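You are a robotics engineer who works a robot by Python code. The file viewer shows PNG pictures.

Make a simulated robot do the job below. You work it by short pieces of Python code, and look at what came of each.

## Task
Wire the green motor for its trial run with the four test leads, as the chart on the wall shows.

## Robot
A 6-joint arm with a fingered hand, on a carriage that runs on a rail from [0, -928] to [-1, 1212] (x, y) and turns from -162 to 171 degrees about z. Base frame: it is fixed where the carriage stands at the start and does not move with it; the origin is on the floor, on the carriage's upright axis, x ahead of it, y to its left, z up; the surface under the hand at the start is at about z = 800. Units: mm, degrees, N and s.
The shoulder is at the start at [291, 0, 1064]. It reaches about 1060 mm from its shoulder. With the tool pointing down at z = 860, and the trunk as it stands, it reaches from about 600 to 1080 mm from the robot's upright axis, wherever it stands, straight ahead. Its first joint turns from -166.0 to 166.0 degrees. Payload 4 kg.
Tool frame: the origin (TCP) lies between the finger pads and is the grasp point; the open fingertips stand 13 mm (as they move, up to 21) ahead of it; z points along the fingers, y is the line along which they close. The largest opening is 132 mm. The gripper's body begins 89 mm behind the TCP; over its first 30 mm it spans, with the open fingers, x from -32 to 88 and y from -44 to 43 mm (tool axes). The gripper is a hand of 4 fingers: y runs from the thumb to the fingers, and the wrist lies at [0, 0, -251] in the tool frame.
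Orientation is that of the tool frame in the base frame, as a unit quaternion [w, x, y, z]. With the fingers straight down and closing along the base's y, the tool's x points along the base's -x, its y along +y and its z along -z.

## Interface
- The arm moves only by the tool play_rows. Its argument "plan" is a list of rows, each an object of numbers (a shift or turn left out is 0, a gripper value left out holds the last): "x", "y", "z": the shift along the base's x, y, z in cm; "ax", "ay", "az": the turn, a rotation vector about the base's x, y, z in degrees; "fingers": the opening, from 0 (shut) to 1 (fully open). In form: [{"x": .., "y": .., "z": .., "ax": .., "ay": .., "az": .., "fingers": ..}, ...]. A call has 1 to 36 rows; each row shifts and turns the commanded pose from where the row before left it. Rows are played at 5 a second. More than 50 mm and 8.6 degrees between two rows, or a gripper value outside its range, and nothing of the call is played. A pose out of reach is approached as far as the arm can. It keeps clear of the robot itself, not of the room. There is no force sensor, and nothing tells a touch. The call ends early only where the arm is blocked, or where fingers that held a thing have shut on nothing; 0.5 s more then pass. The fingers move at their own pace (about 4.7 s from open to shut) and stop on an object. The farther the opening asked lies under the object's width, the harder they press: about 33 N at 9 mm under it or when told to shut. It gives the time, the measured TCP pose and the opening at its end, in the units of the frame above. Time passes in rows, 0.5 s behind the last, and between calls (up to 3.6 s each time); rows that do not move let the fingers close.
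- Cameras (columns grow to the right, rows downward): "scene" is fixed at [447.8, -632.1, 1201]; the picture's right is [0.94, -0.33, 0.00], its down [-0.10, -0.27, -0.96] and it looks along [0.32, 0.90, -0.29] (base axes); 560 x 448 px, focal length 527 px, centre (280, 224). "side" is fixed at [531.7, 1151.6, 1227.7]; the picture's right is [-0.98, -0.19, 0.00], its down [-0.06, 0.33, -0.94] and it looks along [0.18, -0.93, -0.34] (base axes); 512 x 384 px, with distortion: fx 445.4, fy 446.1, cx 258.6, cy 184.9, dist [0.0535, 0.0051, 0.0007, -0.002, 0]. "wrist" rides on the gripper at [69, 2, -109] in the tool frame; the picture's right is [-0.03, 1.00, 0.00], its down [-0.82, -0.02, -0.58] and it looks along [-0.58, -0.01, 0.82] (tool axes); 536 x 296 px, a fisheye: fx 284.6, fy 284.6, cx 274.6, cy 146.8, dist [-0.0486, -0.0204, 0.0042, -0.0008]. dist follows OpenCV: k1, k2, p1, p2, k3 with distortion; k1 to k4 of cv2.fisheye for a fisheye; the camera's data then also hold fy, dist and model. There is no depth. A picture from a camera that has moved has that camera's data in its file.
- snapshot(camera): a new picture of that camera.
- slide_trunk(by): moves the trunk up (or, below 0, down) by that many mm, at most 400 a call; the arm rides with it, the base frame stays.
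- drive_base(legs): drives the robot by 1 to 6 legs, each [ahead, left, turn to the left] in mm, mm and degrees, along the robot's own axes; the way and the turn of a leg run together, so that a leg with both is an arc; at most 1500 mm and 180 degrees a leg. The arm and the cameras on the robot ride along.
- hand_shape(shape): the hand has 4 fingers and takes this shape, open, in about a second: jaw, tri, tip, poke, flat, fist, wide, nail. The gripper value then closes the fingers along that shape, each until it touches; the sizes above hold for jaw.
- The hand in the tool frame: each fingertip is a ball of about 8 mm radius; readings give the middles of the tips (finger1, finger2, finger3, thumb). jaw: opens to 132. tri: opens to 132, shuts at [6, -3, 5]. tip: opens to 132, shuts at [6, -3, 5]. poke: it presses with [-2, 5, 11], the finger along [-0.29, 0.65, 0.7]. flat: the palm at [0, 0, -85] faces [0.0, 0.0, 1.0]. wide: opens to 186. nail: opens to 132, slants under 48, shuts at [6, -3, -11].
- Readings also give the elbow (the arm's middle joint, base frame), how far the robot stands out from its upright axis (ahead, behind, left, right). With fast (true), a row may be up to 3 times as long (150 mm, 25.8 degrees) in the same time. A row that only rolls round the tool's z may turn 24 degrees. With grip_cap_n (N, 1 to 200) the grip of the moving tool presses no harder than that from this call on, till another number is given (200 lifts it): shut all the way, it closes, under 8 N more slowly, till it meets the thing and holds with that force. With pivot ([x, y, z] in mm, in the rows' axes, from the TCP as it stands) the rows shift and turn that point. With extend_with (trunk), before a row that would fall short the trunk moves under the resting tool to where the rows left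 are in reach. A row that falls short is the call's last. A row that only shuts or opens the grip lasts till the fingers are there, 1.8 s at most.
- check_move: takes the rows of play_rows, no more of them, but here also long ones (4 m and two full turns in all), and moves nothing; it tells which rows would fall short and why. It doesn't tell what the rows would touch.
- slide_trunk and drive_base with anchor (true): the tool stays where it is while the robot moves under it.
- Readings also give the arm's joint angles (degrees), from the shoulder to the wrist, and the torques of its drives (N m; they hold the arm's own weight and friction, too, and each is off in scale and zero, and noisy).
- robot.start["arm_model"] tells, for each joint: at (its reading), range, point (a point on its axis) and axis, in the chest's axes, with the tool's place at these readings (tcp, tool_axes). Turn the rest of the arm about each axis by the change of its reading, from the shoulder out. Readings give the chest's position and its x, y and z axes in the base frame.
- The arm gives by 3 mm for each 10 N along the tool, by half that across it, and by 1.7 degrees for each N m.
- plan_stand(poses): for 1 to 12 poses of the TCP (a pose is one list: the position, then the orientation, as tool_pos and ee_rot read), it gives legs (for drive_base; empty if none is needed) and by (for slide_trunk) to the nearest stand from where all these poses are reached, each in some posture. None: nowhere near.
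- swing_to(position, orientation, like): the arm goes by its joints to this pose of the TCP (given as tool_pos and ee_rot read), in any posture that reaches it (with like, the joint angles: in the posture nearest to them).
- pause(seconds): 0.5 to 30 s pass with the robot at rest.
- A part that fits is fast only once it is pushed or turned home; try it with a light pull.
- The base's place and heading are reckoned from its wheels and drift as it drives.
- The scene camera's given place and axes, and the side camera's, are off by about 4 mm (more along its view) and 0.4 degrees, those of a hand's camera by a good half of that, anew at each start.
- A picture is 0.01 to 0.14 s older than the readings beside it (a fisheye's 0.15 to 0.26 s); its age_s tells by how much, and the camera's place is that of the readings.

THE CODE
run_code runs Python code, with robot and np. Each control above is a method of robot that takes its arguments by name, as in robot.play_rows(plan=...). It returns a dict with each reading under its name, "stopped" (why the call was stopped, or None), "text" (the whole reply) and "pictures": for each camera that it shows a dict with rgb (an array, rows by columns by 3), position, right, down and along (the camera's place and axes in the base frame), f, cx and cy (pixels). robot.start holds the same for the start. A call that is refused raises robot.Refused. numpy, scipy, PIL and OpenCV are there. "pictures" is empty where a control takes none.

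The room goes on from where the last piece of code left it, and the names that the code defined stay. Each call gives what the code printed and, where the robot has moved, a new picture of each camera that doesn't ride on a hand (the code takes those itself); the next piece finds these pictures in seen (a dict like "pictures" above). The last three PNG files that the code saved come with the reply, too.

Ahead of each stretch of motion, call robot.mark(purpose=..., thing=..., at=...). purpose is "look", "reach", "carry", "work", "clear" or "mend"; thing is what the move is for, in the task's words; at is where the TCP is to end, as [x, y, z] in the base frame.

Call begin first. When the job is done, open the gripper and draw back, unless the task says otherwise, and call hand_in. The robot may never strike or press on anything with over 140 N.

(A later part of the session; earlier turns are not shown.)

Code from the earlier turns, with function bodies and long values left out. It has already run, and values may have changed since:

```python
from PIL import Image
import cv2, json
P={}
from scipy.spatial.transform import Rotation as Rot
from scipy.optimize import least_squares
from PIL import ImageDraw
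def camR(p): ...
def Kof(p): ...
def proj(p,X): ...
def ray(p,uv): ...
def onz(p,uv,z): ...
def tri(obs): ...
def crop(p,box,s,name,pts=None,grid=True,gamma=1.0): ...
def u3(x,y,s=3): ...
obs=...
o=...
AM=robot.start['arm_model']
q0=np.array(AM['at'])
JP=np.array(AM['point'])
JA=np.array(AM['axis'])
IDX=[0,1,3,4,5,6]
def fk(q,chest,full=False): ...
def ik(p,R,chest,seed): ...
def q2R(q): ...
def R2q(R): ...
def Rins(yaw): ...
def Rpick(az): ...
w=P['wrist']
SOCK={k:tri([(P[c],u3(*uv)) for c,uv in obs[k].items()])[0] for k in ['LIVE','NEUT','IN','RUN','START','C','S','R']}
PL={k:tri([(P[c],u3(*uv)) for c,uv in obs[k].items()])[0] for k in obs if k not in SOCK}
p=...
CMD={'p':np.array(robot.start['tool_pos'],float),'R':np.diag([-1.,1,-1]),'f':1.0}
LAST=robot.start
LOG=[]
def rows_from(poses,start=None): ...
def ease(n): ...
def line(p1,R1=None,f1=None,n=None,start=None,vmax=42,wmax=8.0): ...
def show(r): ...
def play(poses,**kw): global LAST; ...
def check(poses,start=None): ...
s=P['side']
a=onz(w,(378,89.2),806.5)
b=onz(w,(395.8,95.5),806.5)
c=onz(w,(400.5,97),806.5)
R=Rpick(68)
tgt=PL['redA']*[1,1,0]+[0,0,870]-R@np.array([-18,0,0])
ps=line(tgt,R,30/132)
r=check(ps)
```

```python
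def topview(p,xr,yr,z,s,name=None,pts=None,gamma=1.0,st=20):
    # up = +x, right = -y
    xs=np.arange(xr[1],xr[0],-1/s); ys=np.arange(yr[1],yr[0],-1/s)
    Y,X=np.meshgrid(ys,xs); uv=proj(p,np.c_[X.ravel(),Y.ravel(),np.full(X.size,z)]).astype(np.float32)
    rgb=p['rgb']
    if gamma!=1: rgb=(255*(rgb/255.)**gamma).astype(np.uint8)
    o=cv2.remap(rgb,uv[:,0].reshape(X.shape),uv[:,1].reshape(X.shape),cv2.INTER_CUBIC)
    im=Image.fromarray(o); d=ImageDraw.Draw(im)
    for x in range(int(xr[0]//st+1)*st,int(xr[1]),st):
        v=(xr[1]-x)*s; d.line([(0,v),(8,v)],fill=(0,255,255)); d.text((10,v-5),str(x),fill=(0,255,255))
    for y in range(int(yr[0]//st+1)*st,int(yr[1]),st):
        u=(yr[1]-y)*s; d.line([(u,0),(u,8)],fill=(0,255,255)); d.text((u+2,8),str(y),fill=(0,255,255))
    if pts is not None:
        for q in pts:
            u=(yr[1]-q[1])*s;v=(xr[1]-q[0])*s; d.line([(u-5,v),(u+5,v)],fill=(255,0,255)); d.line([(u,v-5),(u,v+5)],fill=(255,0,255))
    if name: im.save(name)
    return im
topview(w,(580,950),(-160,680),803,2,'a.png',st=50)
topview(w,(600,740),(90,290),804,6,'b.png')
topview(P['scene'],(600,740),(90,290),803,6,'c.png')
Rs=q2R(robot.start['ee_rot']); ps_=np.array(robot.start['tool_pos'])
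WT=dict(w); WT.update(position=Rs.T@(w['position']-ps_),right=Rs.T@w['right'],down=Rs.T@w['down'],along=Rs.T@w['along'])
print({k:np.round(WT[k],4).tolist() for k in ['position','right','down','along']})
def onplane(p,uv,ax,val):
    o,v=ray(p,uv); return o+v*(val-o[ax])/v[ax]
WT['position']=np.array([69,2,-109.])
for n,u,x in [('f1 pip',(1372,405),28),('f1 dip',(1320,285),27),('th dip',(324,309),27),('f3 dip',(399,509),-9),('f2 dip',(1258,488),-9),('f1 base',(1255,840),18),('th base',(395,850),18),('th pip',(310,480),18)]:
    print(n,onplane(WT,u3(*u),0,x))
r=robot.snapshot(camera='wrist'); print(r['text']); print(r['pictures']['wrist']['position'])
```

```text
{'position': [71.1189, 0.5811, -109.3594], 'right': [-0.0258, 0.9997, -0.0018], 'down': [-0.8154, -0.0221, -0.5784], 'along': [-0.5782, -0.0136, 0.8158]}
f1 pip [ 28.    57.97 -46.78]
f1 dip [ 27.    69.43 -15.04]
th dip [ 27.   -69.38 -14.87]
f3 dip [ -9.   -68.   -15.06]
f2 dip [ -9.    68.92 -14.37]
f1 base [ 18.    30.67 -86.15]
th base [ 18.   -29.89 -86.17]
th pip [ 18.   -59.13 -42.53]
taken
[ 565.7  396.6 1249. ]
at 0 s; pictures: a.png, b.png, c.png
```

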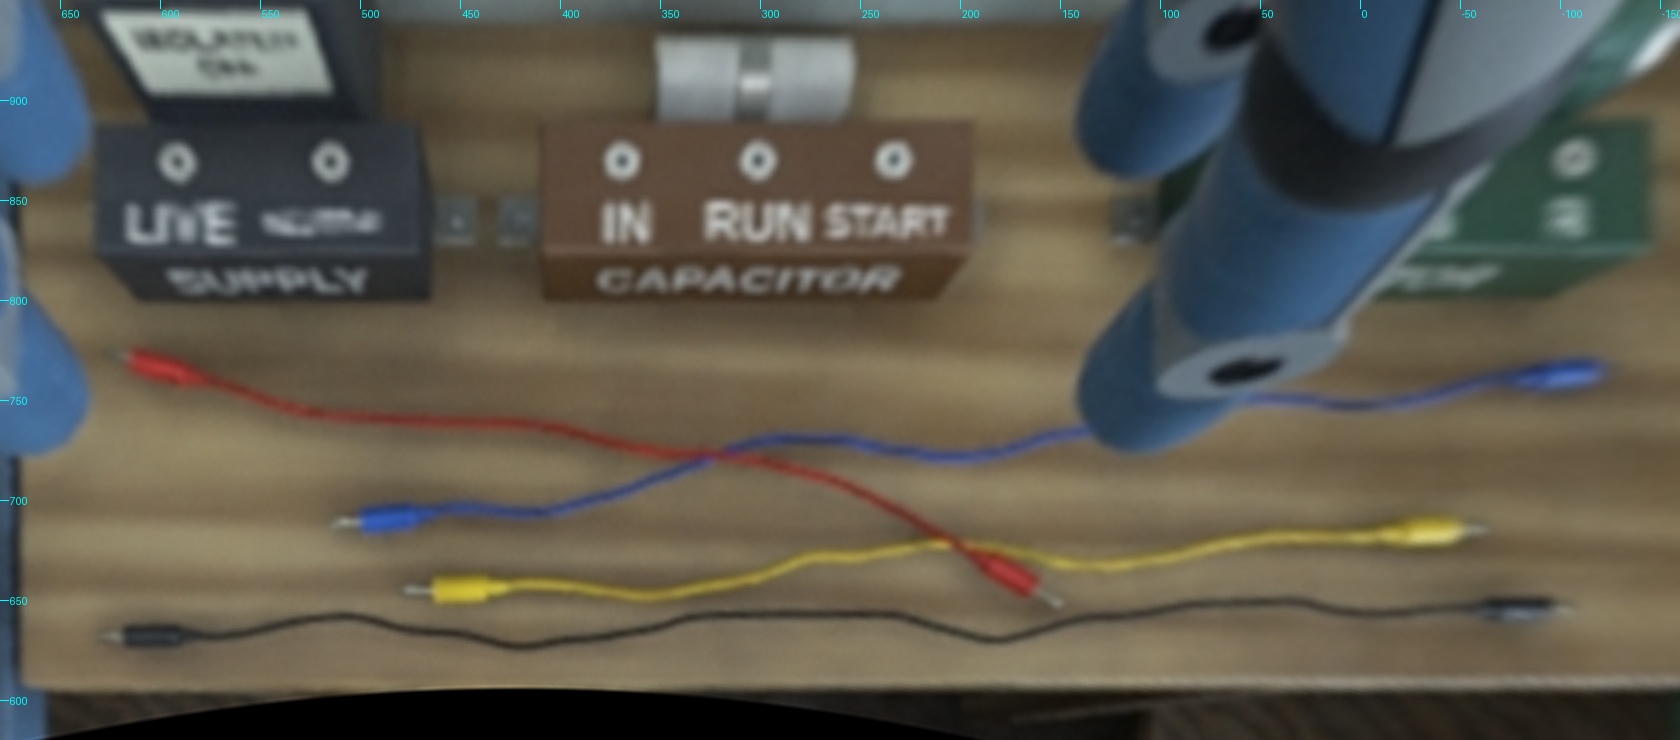

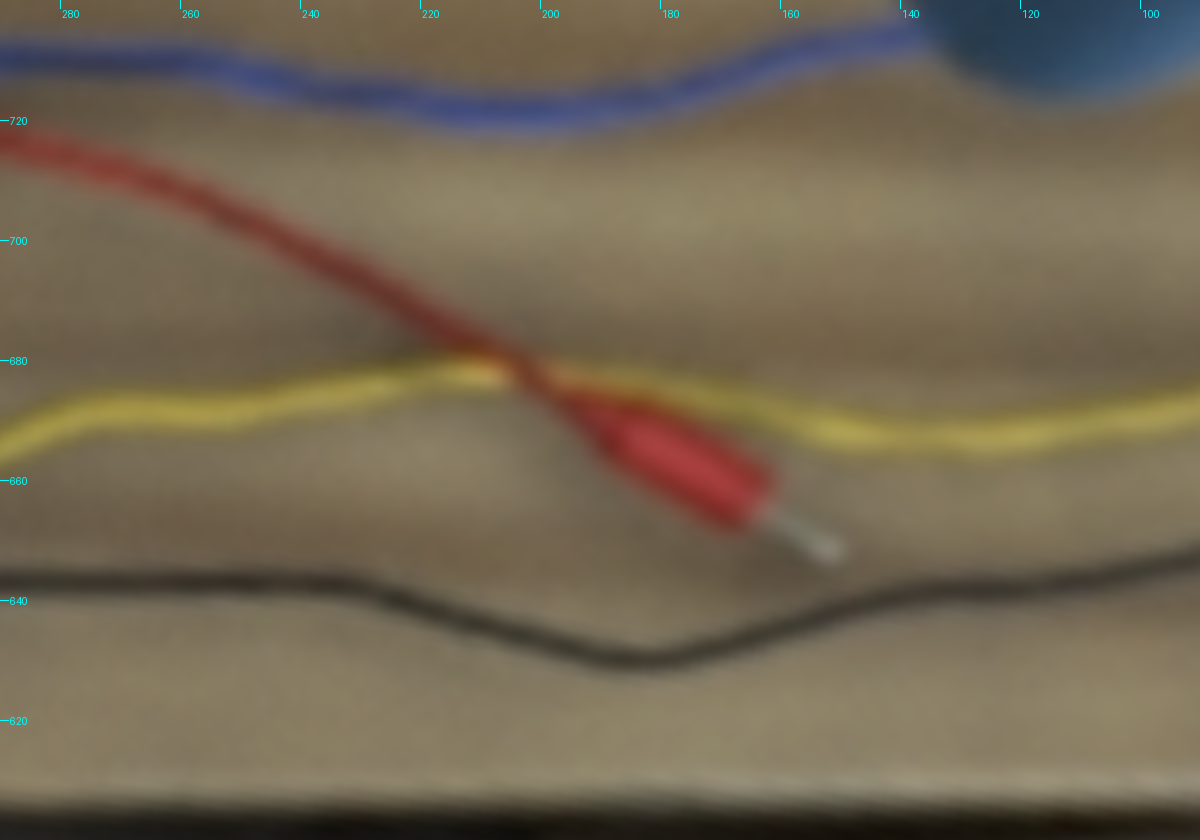

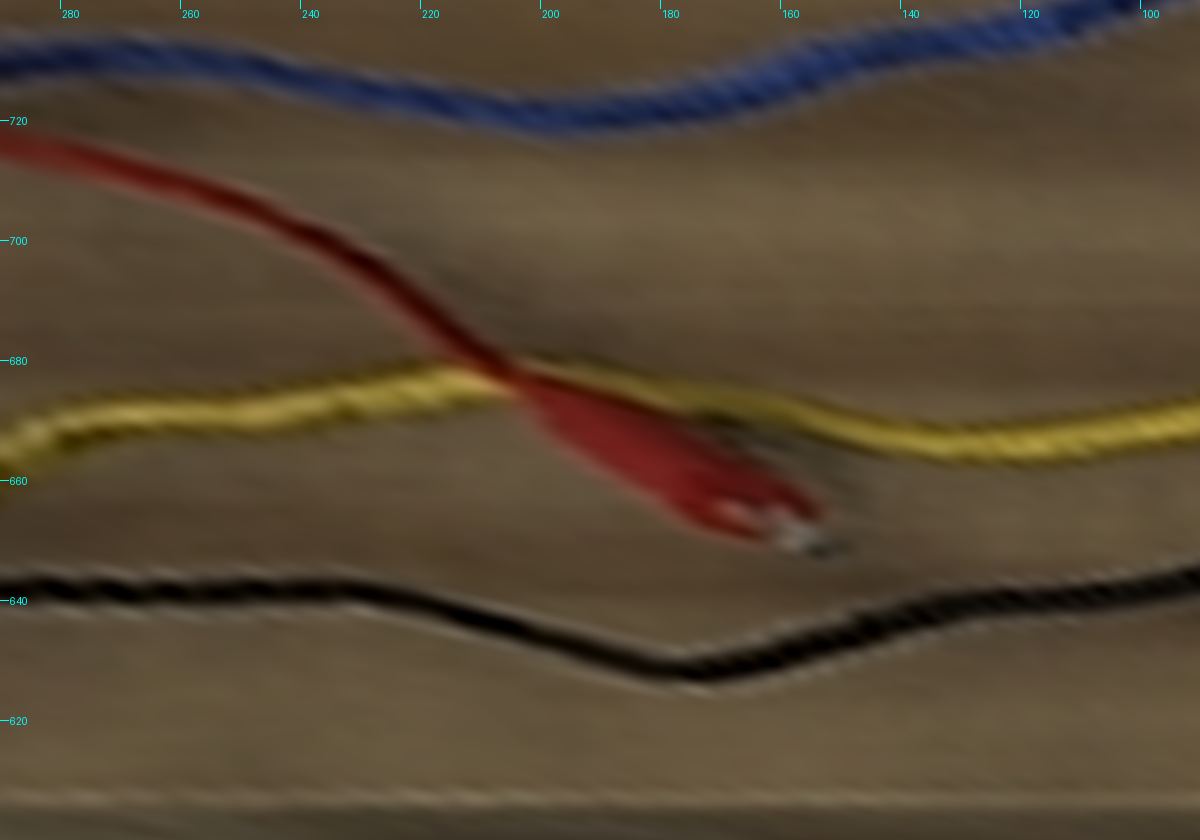

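```python
R0_=np.diag([-1.,1,-1])
CAM_R=R0_.T@camR(w).T   # camera axes (columns) in the tool frame
u_,_,vt_=np.linalg.svd(CAM_R); CAM_R=u_@vt_
CAM_P=np.array([69,2,-109.])
def tool_from_cam(p):
    M=camR(p).T; u,_,vt=np.linalg.svd(M); R=(u@vt)@CAM_R.T
    return p['position']-R@CAM_P,R
CMD['p']=tool_from_cam(w)[0]
WP={'start':w}
def snap(name,cams=('wrist',),n=1):
    out={}
    for c in cams:
        ps=[robot.snapshot(camera=c)['pictures'][c] for _ in range(n)]
        p=dict(ps[-1]); p['rgb']=np.round(np.mean([q['rgb'].astype(float) for q in ps],axis=0)).astype(np.uint8); out[c]=p
        if c=='wrist':
            WP[name]=p; tp,tR=tool_from_cam(p); p['cmd']=(CMD['p'].copy(),CMD['R'].copy()); p['read']=LAST
            print('cam-derived tcp',tp,'err',tp-CMD['p'],np.degrees(Rot.from_matrix(tR@CMD['R'].T).as_rotvec()))
        else: WP[name+'_'+c]=p
    return out
def big(p,name,s=3,gamma=1.0,pts=None):
    return crop(p,(0,0,p['rgb'].shape[1],p['rgb'].shape[0]),s,name,pts=pts,grid=False,gamma=gamma)
az=-118.7; R=Rpick(az); a=-R[:,0]
tgt=np.array([662.5,175.5,860])+a*22-R@np.array([-18,0,0])
robot.mark(purpose='reach',thing='red lead, plug for CAPACITOR IN',at=[671,191,814])
r=play(line(tgt,R,22/132,n=18))
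p=snap('redB_pre')['wrist']; big(p,'a.png')
topview(p,(610,720),(110,260),804,8,'b.png',st=10)
o=snap('redB_pre',('scene','side')); crop(o['side'],(240,130,320,230),10,'c.png')
```

```text
Traceback (most recent call last):
  File "code6", line 26, in <module>
    r=play(line(tgt,R,22/132,n=18))
  File "code4", line 27, in play
    rows=rows_from(poses); r=robot.play_rows(plan=rows,**kw)
                             ~~~~~~~~~~~~~~~^^^^^^^^^^^^^^^^
Refused: row 7 steps farther than a row can; nothing moved
at 0 s; pictures: scene, side
```

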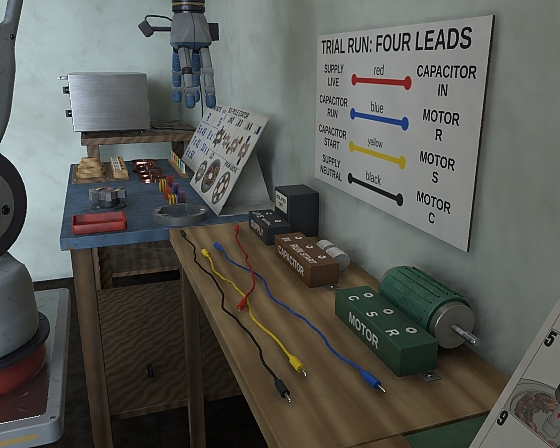

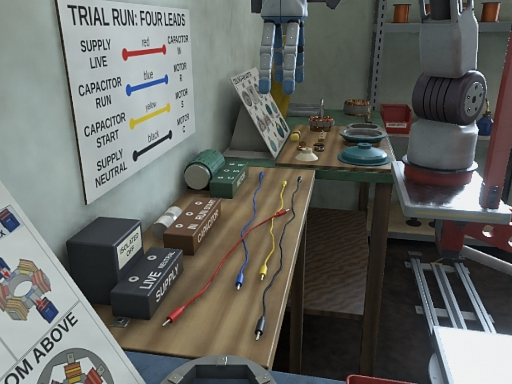

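```python
r=play(line(tgt,R,22/132))
p=snap('redB_pre')['wrist']; big(p,'a.png')
topview(p,(610,720),(110,260),804,8,'b.png',st=10)
o=snap('redB_pre',('scene','side')); crop(o['side'],(240,130,320,230),10,'c.png')
```

```text
t 5.3 stop None pos [661.3, 172.5, 859.1] err [ 0.72  0.51 -0.9 ] rot err [0.1  0.06 0.14] open 21.6
  q [-24.9, 24.5, 0.0, 130.3, 0.1, 25.3, 53.5] tau [-0.64, -19.33, -0.49, -5.42, -0.02, 0.09, 0.22] chest [290.8, -1.7, 1064.0]
  tips [[17.8, 19.4, 5.4], [-17.9, 18.9, 4.6], [-17.4, -19.3, 4.0], [18.2, -19.1, 5.9]]
cam-derived tcp [660.17 170.54 858.58] err [-0.41 -1.45 -1.42] [0.06 0.07 0.18]
at 5 s; pictures: scene, side, a.png, b.png, c.png
```

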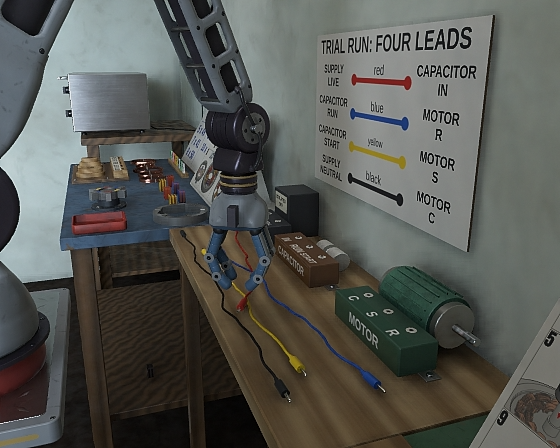

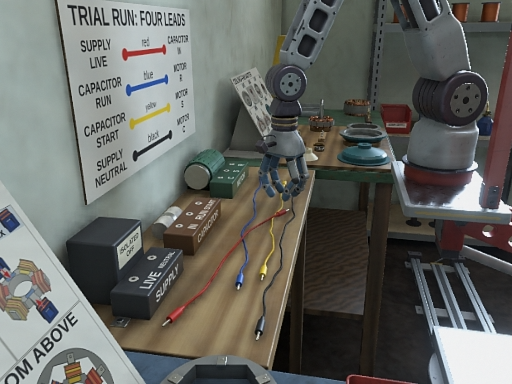

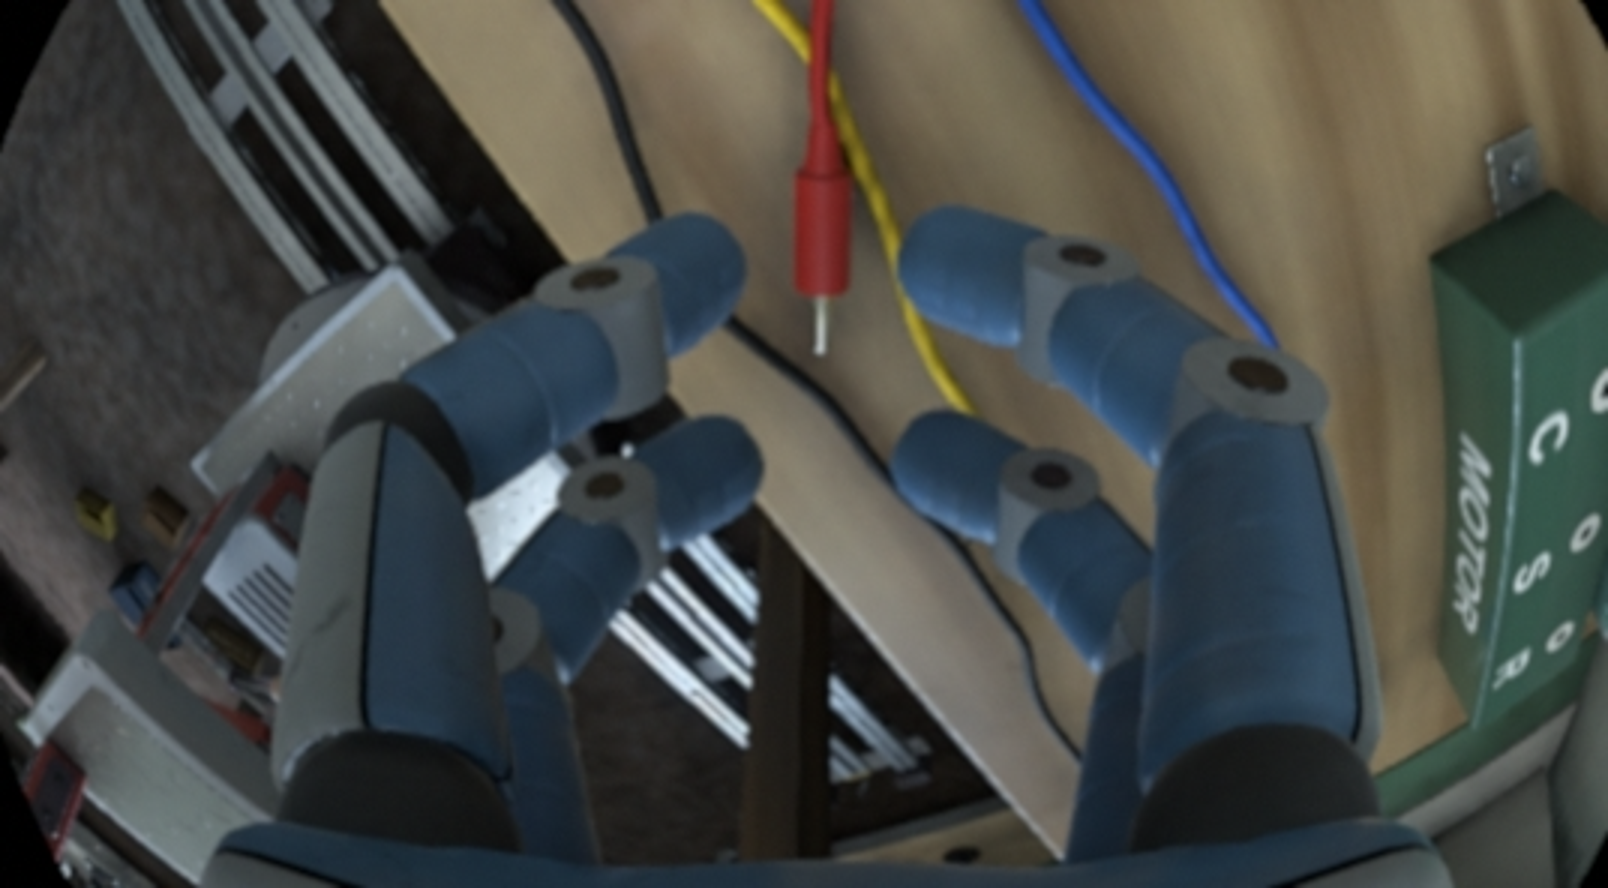

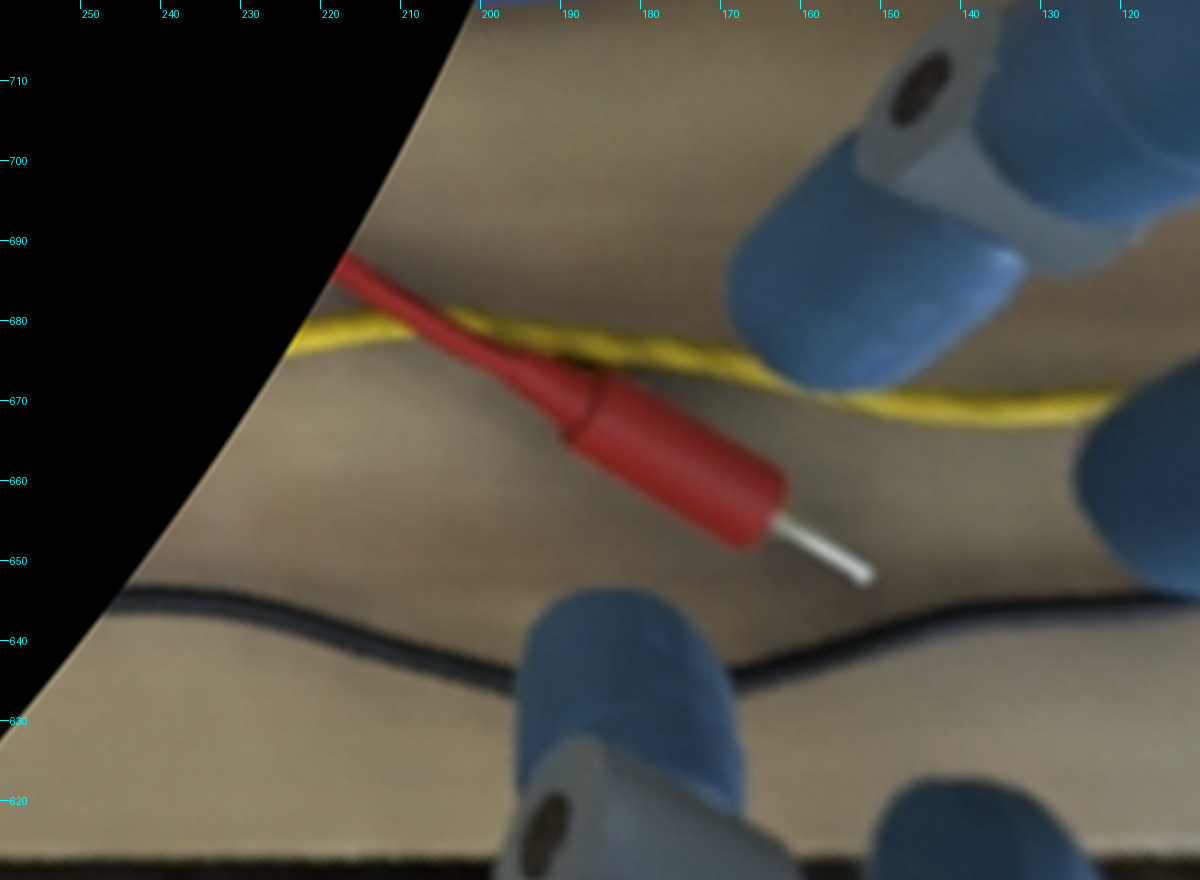

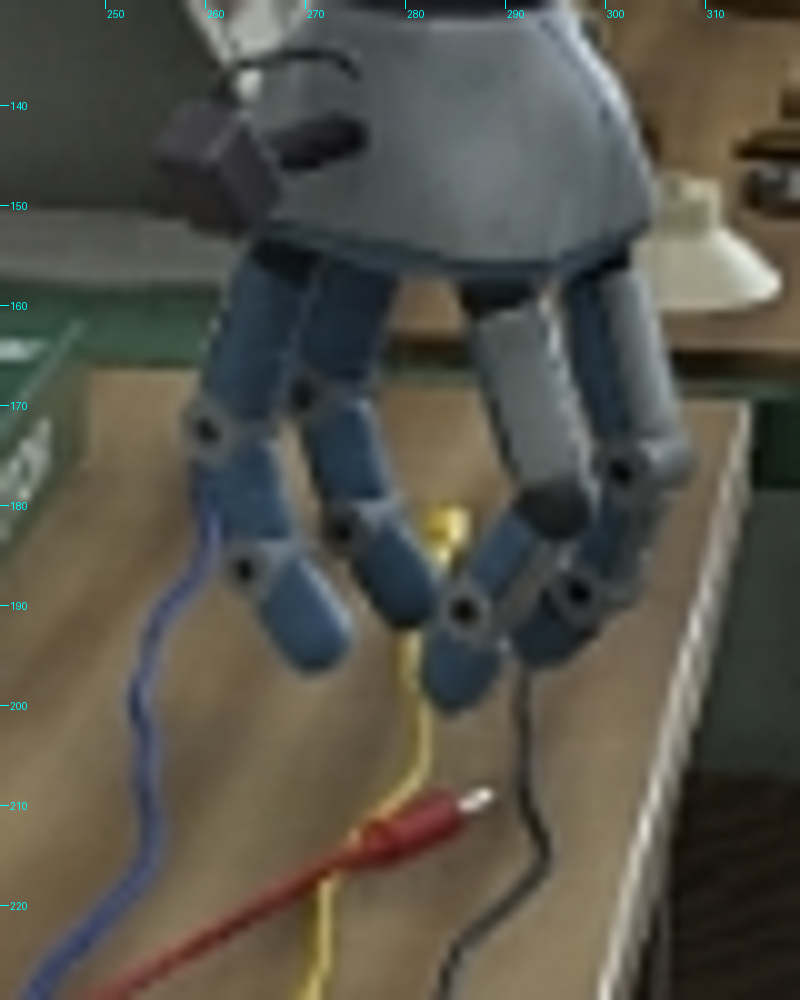

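```python
from scipy.ndimage import map_coordinates, gaussian_filter1d
CAL=np.zeros(6)   # wrist camera: shift (tool axes, mm) and turn (deg)
def wcam(p,pose=None,cal=None):
    cal=CAL if cal is None else cal
    tp,tR=(np.zeros(3),np.eye(3)) if pose is None else pose
    M=tR@Rot.from_rotvec(np.radians(cal[3:6])).as_matrix()@CAM_R
    q=dict(p); q.update(position=tp+tR@(CAM_P+cal[:3]),right=M[:,0],down=M[:,1],along=M[:,2]); return q
def samp(img,uv):
    uv=np.atleast_2d(uv)
    if img.ndim==2: return map_coordinates(img.astype(float),[uv[:,1],uv[:,0]],order=1,mode='nearest')
    return np.stack([map_coordinates(img[...,c].astype(float),[uv[:,1],uv[:,0]],order=1,mode='nearest') for c in range(3)],-1)
def edge(img,uv,nrm,rng=3.0):
    t=np.arange(-rng-1.5,rng+1.51,0.1); pr=samp(img,uv+t[:,None]*nrm)
    g=gaussian_filter1d(pr,6,axis=0,order=1); g=np.linalg.norm(g,axis=1) if g.ndim>1 else np.abs(g)
    g[np.abs(t)>rng]=0; i=np.argmax(g); return uv+t[i]*nrm,g[i]*10
def sphere_outline(c,X,r,angs):
    o=c['position']; v=X-o; D=np.linalg.norm(v); v=v/D
    e1=c['right']-v*(c['right']@v); e1/=np.linalg.norm(e1); e2=np.cross(v,e1)
    a=np.radians(angs); rr=r*D/np.sqrt(D*D-r*r)
    uv=proj(c,X+rr*(np.cos(a)[:,None]*e1+np.sin(a)[:,None]*e2)); n=uv-proj(c,X); return uv,n/np.linalg.norm(n,axis=1)[:,None]
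p=WP['redB_pre']; c=wcam(p); pts=[]
for X in [(18,19,5),(-18,19,5),(-18,-19,5),(18,-19,5)]:
    uv,n=sphere_outline(c,np.array(X,float),8,np.arange(0,360,20)); pts+=list(uv)
crop(p,(180,0,380,200),7,'a.png',pts=pts,gamma=.8)
p=WP['start']; c=wcam(p); pts=[]
for X in [(18,74,5),(-18,74,5),(-18,-74,5),(18,-74,5)]:
    uv,n=sphere_outline(c,np.array(X,float),8,np.arange(0,360,20)); pts+=list(uv)
i1=crop(p,(80,60,180,200),7,None,pts=pts,gamma=.8);i2=crop(p,(380,60,480,200),7,None,pts=pts,gamma=.8)
def hcat(ims,name):
    W=sum(i.width for i in ims);H=max(i.height for i in ims);o=Image.new('RGB',(W,H));x=0
    for i in ims: o.paste(i,(x,0));x+=i.width
    o.save(name)
hcat([i1,i2],'b.png')
crop(WP['redB_pre_scene'],(200,215,290,320),10,'c.png',gamma=.7)
```

```text
at 5 s; pictures: a.png, b.png, c.png
```

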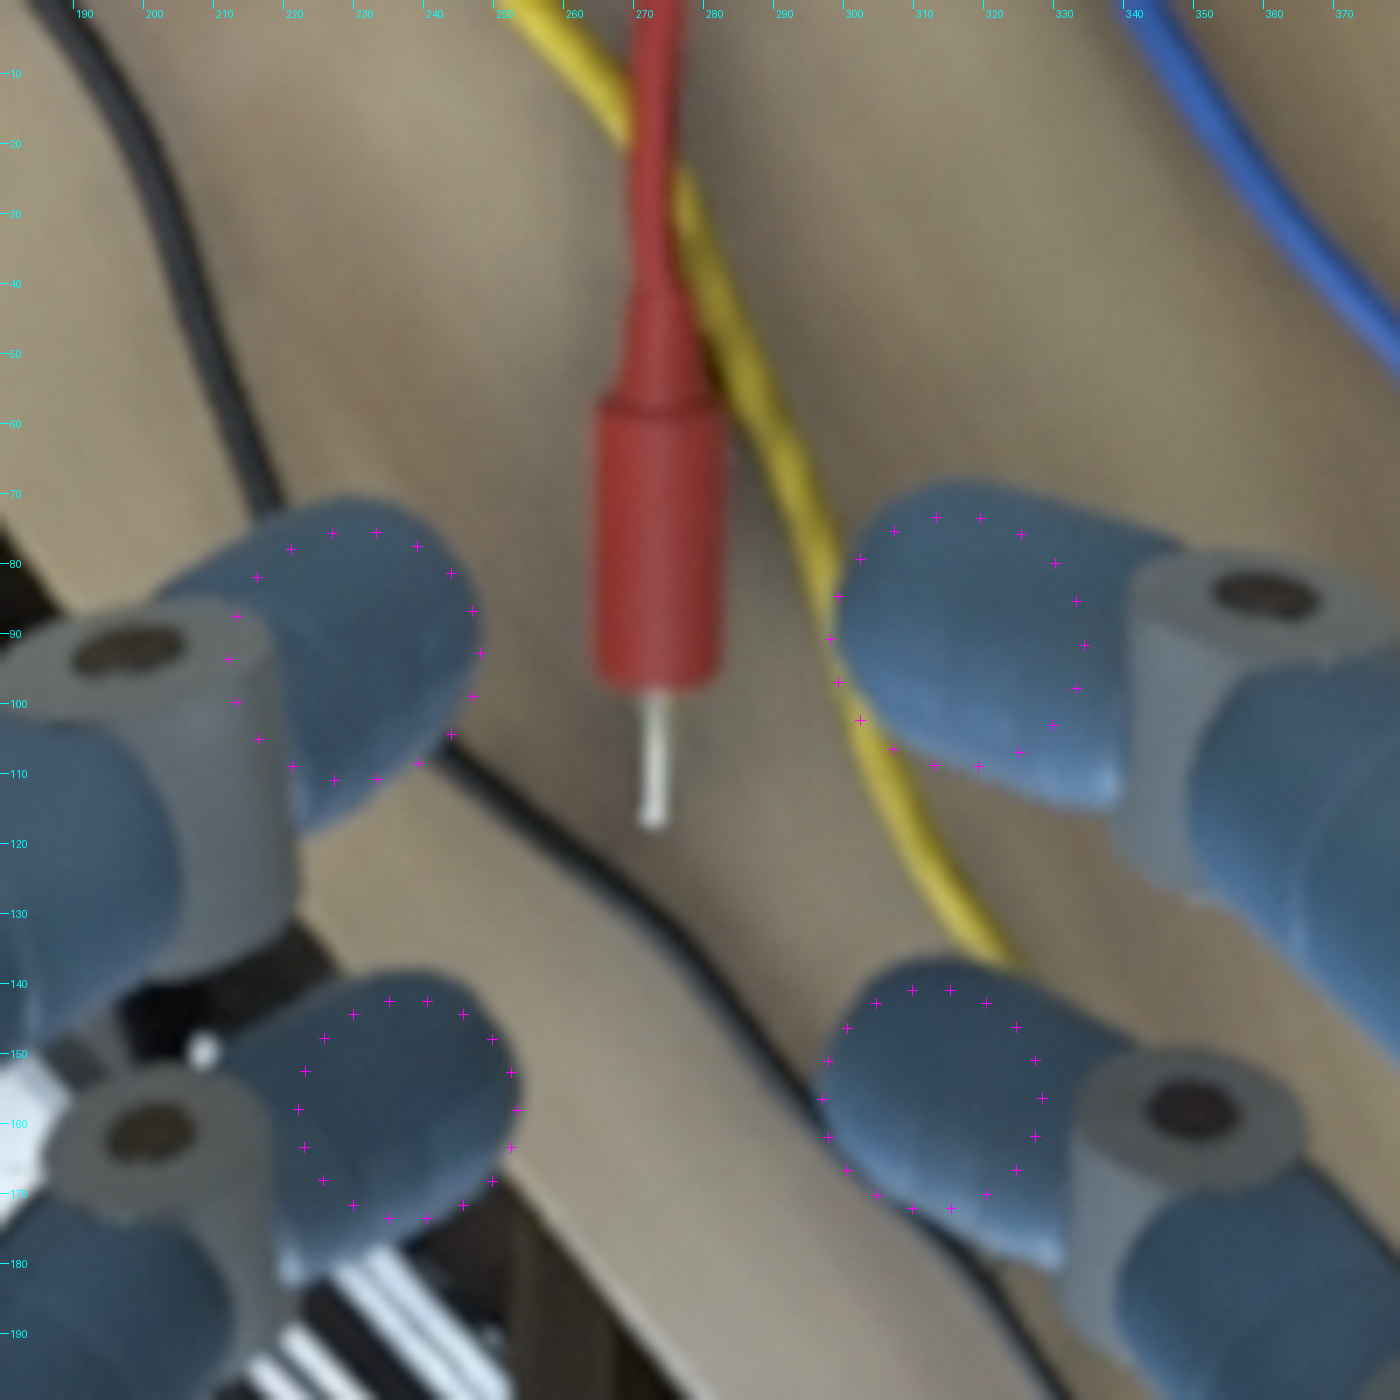

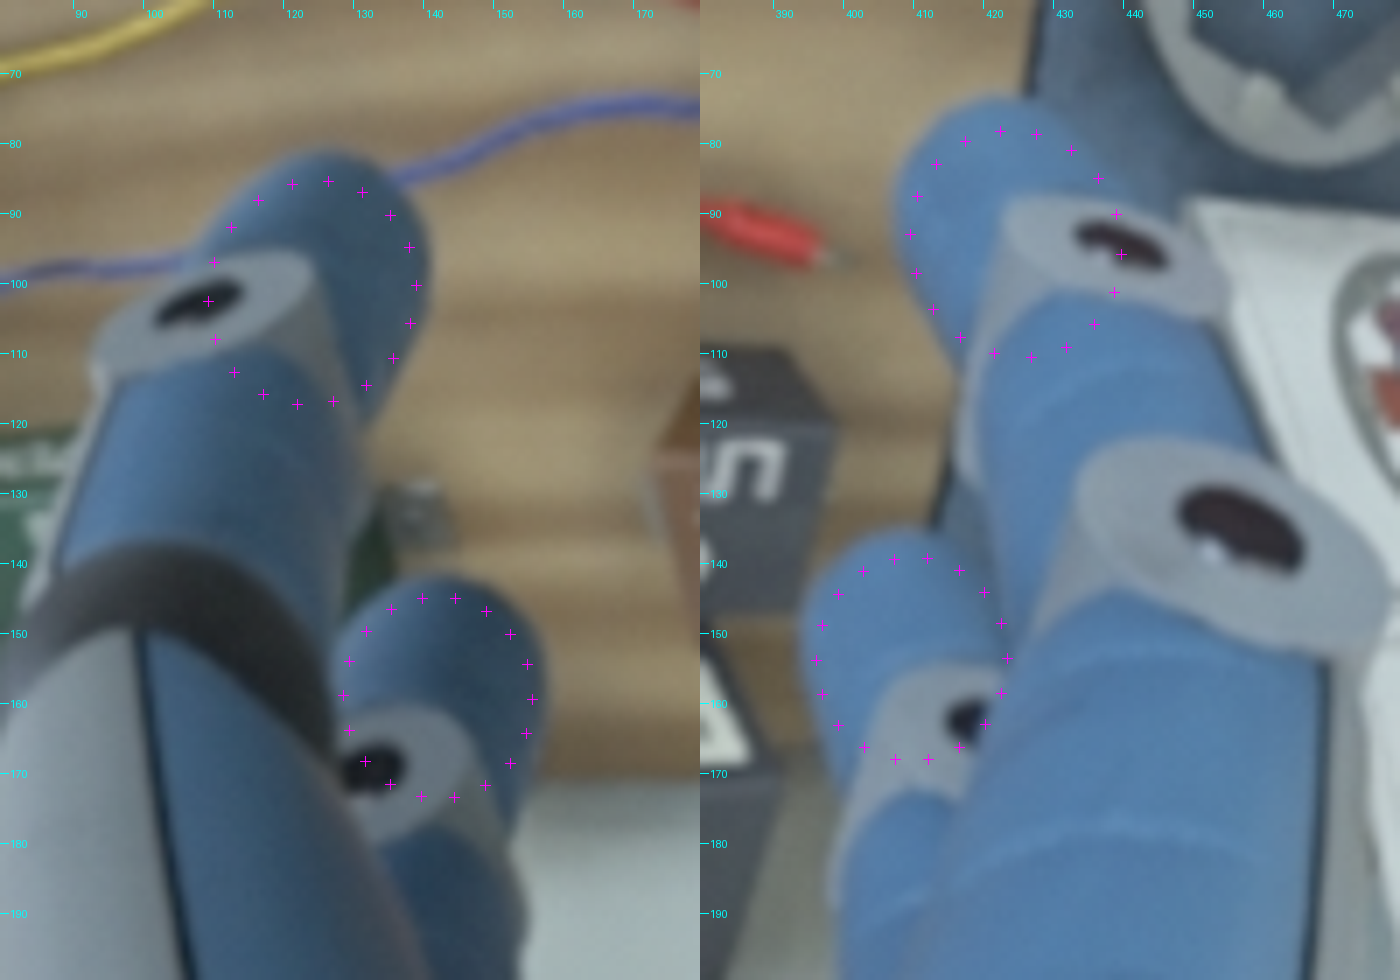

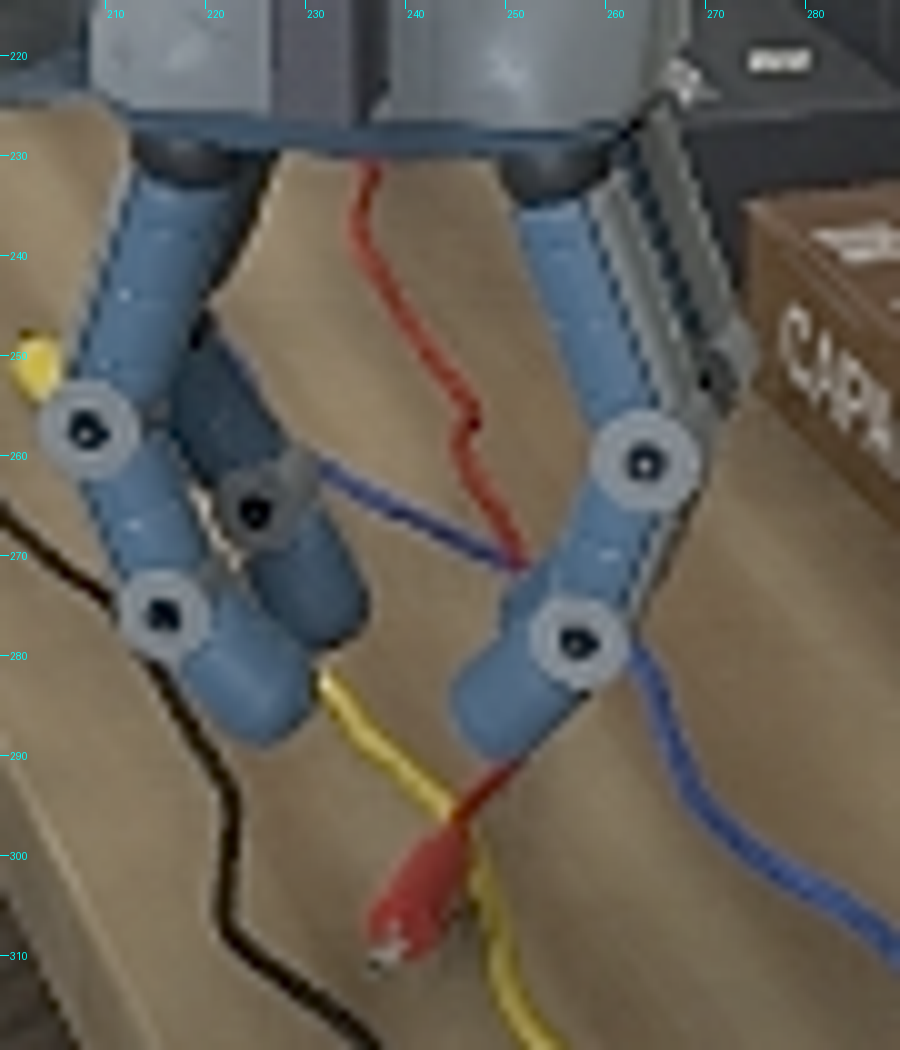

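```python
CAL=np.array([-1.0,0,-0.7,0,0,0])
p=WP['redB_pre']; c=wcam(p,(CMD['p']+[0,0,-0.5],CMD['R']))
def tl(X): return CMD['R'].T@(X-CMD['p'])
for n,u in [('relief',(273.3,39)),('rear',(273.7,56.5)),('front',(273.2,97.5)),('tip',(272.9,118)),('L',(264.3,78)),('R',(282.8,78))]:
    X=onz(c,u,805.5); print(n,X,tl(X))
for u in [(254,1),(266,15),(279,31),(283,46),(290,61),(296,79),(301,100),(309,120),(320,136)]:
    print('yellow',tl(onz(c,u,802)))
for u in [(189,2),(200,19),(207,42),(217,70),(243,107),(258,119),(272,131),(283,143),(294,156)]:
    print('black',tl(onz(c,u,802)))
c0=wcam(w,tool_from_cam(w))
print(tri([(c,(272.9,118)),(c0,u3(402,122)),(P['side'],(288.7,208.6))]))
print(tri([(c,u3(1585,533)),(P['scene'],u3(1164,934)),(P['side'],u3(679,511))]))
print(tri([(c,u3(1560,637)),(c0,u3(217,444)),(P['scene'],u3(1234,990))]))
print(tri([(c,u3(1518,170)),(c0,u3(421,402))]))
crop(p,(250,30,300,130),12,'a.png',gamma=.9)
```

```text
relief [674.75 197.48 805.5 ] [29.16  0.19 54.5 ]
rear [669.39 187.84 805.5 ] [18.13  0.12 54.5 ]
front [655.3 164.3 805.5] [-9.28 -0.94 54.5 ]
tip [647.56 151.45 805.5 ] [-24.27  -1.56  54.5 ]
L [657.35 178.63 805.5 ] [ 4.27 -6.02 54.5 ]
R [667.16 172.92 805.5 ] [ 3.97  5.32 54.5 ]
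yellow [ 52.57 -10.27  58.  ]
yellow [43.54 -3.67 58.  ]
yellow [33.31  3.64 58.  ]
yellow [23.73  5.83 58.  ]
yellow [13.93  9.97 58.  ]
yellow [ 1.79 13.69 58.  ]
yellow [-13.1   17.08  58.  ]
yellow [-28.31  22.86  58.  ]
yellow [-41.49  31.25  58.  ]
black [ 55.98 -48.96  58.  ]
black [ 44.17 -43.07  58.  ]
black [ 28.93 -40.14  58.  ]
black [  9.88 -35.71  58.  ]
black [-17.24 -21.18  58.  ]
black [-26.74 -11.73  58.  ]
black [-36.58  -2.56  58.  ]
black [-46.86   4.97  58.  ]
black [-58.69  12.99  58.  ]
(array([648.96, 153.51, 810.03]), [array([0.2, 0.1]), array([0.2, 0.4]), array([0.4, 0. ])])
(array([844.93,  -1.22, 844.59]), [array([1.5, 0.9]), array([ 0.9, -1. ]), array([0.9, 1.3])])
(array([844.36, -63.08, 842.71]), [array([ 0.3, -0.3]), array([-0.2, -0.1]), array([-0.1,  0.1])])
(array([843.11, 112.9 , 801.54]), [array([-0.2, -1.1]), array([-0.4,  0. ])])
at 5 s; pictures: a.png
```

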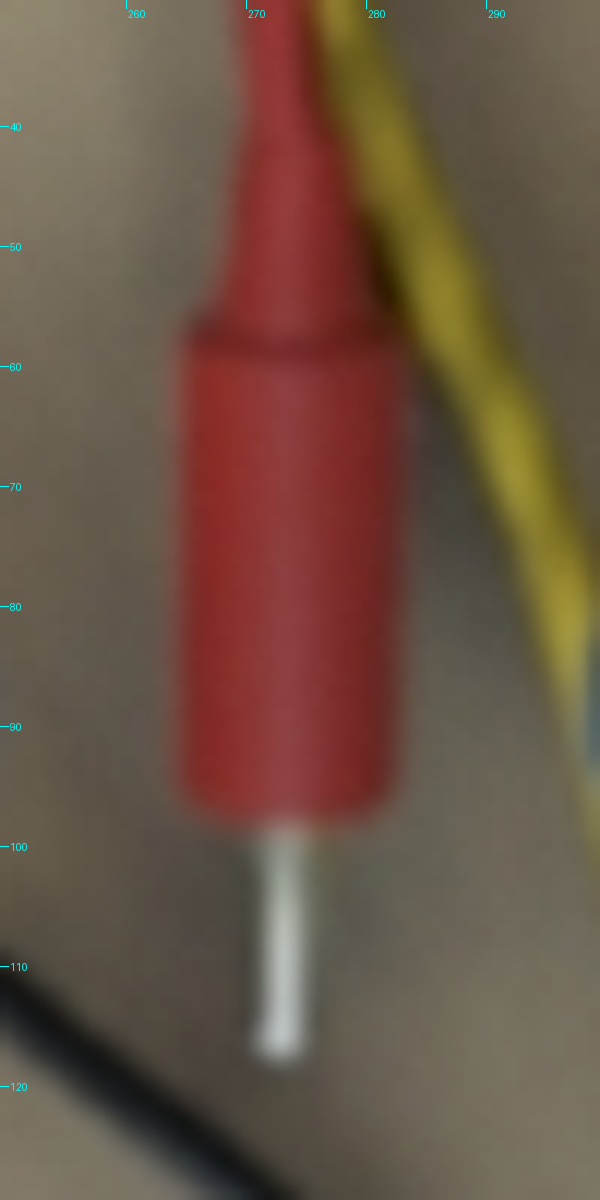

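```python
def Rx(d): return Rot.from_euler('x',d,degrees=True).as_matrix()
def Ry(d): return Rot.from_euler('y',d,degrees=True).as_matrix()
def Rz(d): return Rot.from_euler('z',d,degrees=True).as_matrix()
def fkread(r): return fk(np.array(r['joint angles'])[IDX],np.array(r['chest position']))
print(fkread(LAST)[0]-CMD['p'])
R=Rpick(-120.3)@Rx(-8); g=np.array([663.7,178.5,805.5]); tgt=g-R@np.array([-18,0,10.2])
r=play(line(tgt,R,16/132,n=8)); print(fkread(LAST)[0]-CMD['p'])
o=snap('redB_down',('wrist','scene','side'))
crop(o['wrist'],(180,30,380,240),6,'a.png',gamma=.8)
hcat([crop(o['scene'],(200,255,290,335),10,None,gamma=.7),crop(o['side'],(240,170,320,240),10,None,gamma=.8)],'b.png')
```

```text
[ 0.34 -1.68 -1.36]
t 7.4 stop None pos [670.3, 195.7, 816.0] err [-1.26  0.94  0.4 ] rot err [0.26 0.12 0.17] open 15.5
  q [-31.3, 30.7, 0.0, 130.6, -24.9, 16.3, 85.3] tau [0.02, -18.56, -0.28, -4.83, -0.12, -0.27, 0.18] chest [290.6, -1.7, 1064.1]
  tips [[17.8, 15.3, 4.7], [-17.0, 15.7, 4.8], [-18.4, -14.7, 4.6], [17.9, -14.9, 5.4]]
[-1.43 -0.5   0.23]
cam-derived tcp [670.37 194.82 816.61] err [-1.18  0.07  1.01] [0.17 0.07 0.19]
at 7 s; pictures: scene, side, a.png, b.png
```

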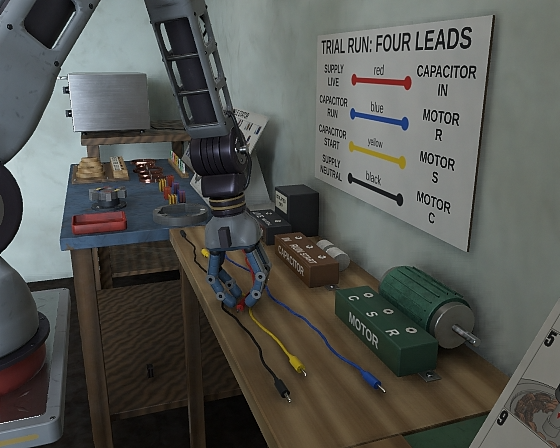

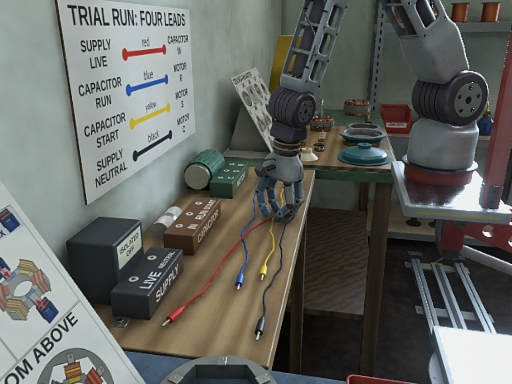

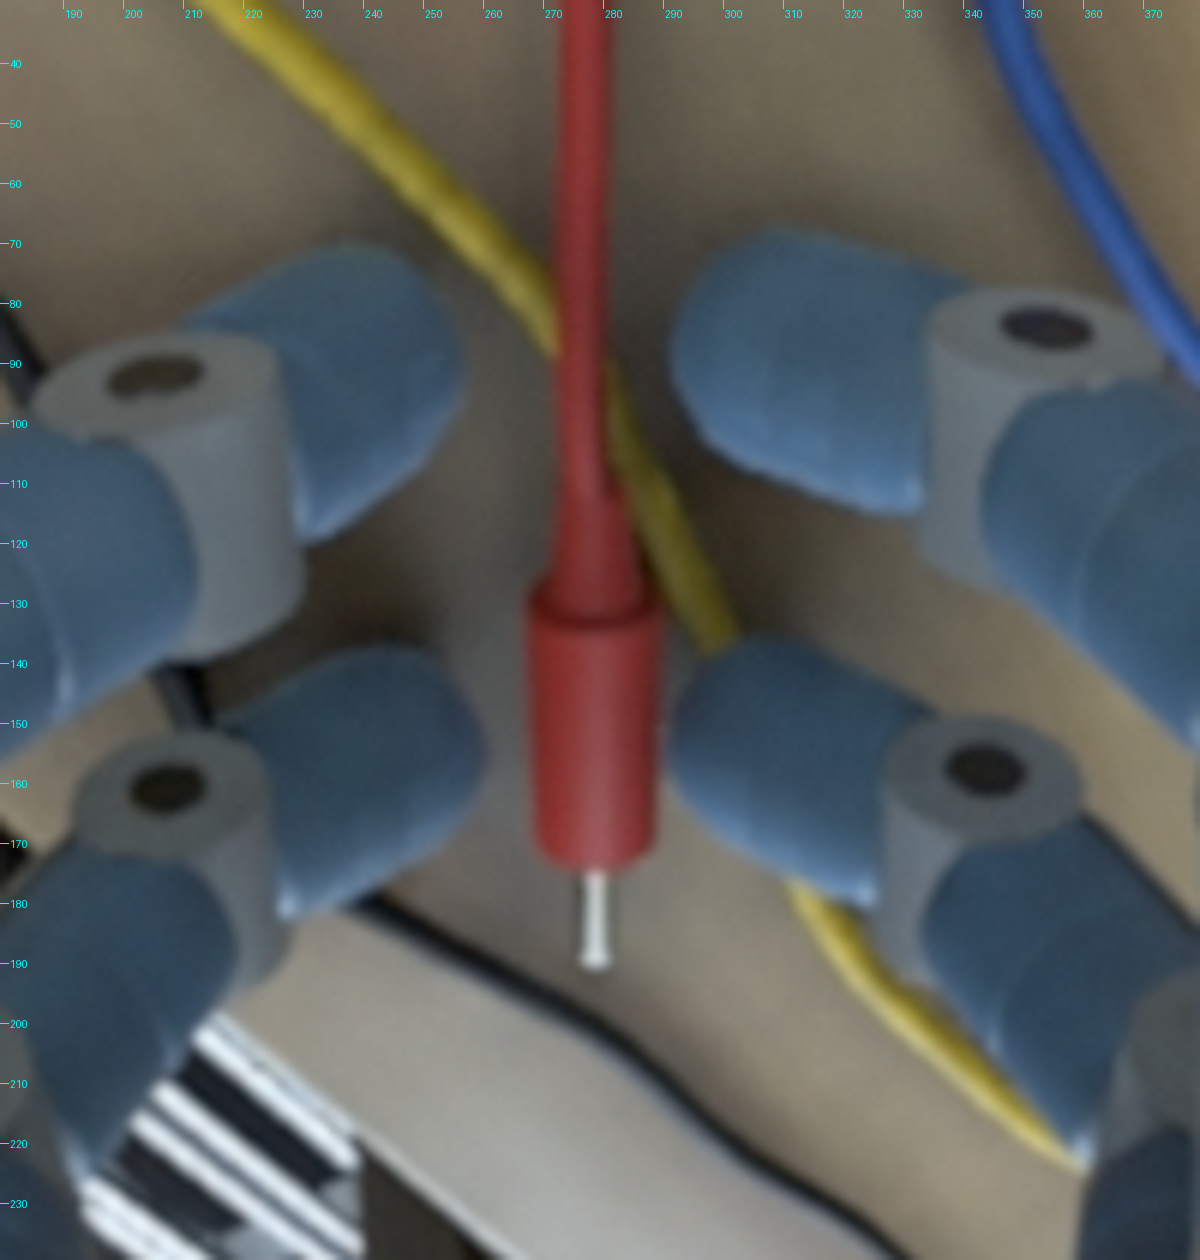

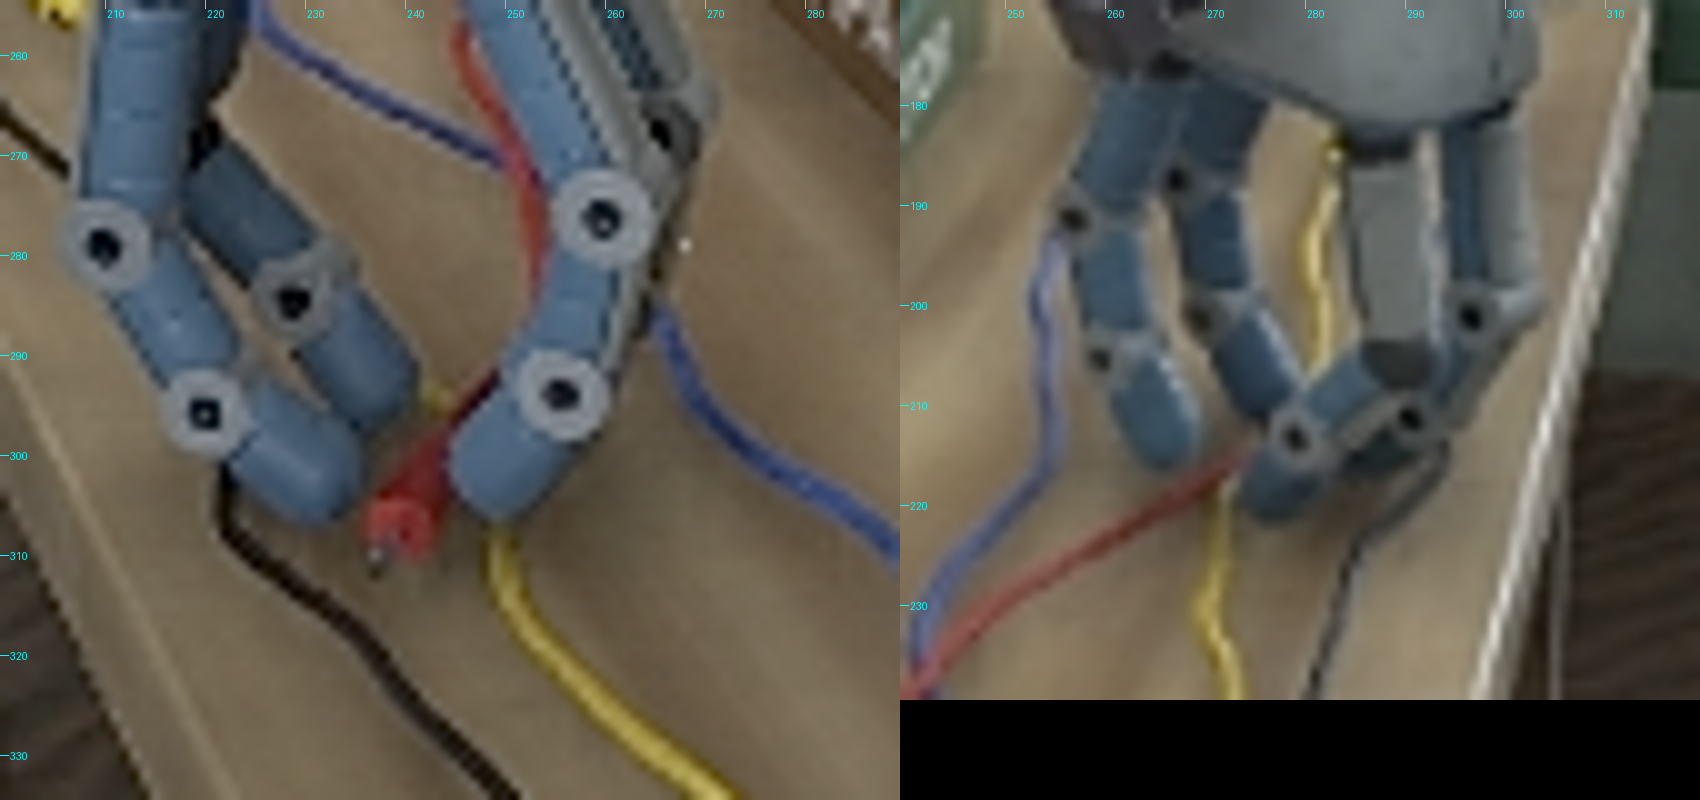

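```python
p1=WP['redB_pre'];p2=WP['redB_down']
def avgpose(p):
    r=p['read']; tp,tR=tool_from_cam(p); fp,fR=fkread(r)
    return (tp+fp+np.array(r['tool_pos']))/3, Rot.from_matrix([tR,fR,q2R(r['ee_rot'])]).mean().as_matrix()
def width(p,v,u0,u1,rng=3):
    a=edge(p['rgb'],np.array([u0,v],float),np.array([1.,0]),rng)[0][0];b=edge(p['rgb'],np.array([u1,v],float),np.array([1.,0]),rng)[0][0];return a,b
for nm,f in [('cmd',lambda p:p['cmd']),('avg',avgpose)]:
    c1=wcam(p1,f(p1));c2=wcam(p2,f(p2))
    for n,a,b in [('tip',(272.9,118),(278.6,191)),('rear top',(273.5,59),(278.3,133.7)),('front top',(273.2,98.3),(278.6,174.6))]:
        X,e=tri([(c1,a),(c2,b)]); print(nm,n,X,f(p2)[1].T@(X-f(p2)[0]),e)
print([np.round(width(p1,v,264.3,282.8),1).tolist() for v in range(62,94,4)])
print([np.round(width(p2,v,267.5,289.5,1.5),1).tolist() for v in range(134,170,4)])
```

```text
cmd tip [648.1  150.65 804.56] [-49.92   0.44  11.21] [array([ 1.3, -0.5]), array([-1.4,  0.7])]
cmd rear top [669.57 186.91 807.72] [-7.78  1.12  8.12] [array([ 1.2, -0.5]), array([-1.4,  0.8])]
cmd front top [656.23 164.64 808.23] [-33.73   0.92   7.58] [array([ 1. , -0.4]), array([-1.1,  0.6])]
avg tip [647.78 150.61 804.8 ] [-49.65   1.26  11.51] [array([ 0., -0.]), array([-0.,  0.])]
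avg rear top [668.9  186.31 807.02] [-8.15  1.88  9.45] [array([-0.1,  0. ]), array([ 0.1, -0.1])]
avg front top [655.8  164.44 808.3 ] [-33.65   1.72   8.08] [array([-0.3,  0.1]), array([ 0.4, -0.2])]
[[264.7, 283.3], [264.8, 283.0], [264.6, 283.0], [264.6, 282.9], [264.6, 283.1], [264.5, 282.7], [264.4, 283.1], [264.5, 282.7]]
[[267.4, 290.2], [267.3, 289.7], [267.3, 289.6], [267.8, 289.5], [268.0, 289.3], [268.2, 289.2], [268.2, 289.2], [268.5, 289.1], [268.5, 289.0]]
at 7 s; pictures: none, as the robot has not moved
```

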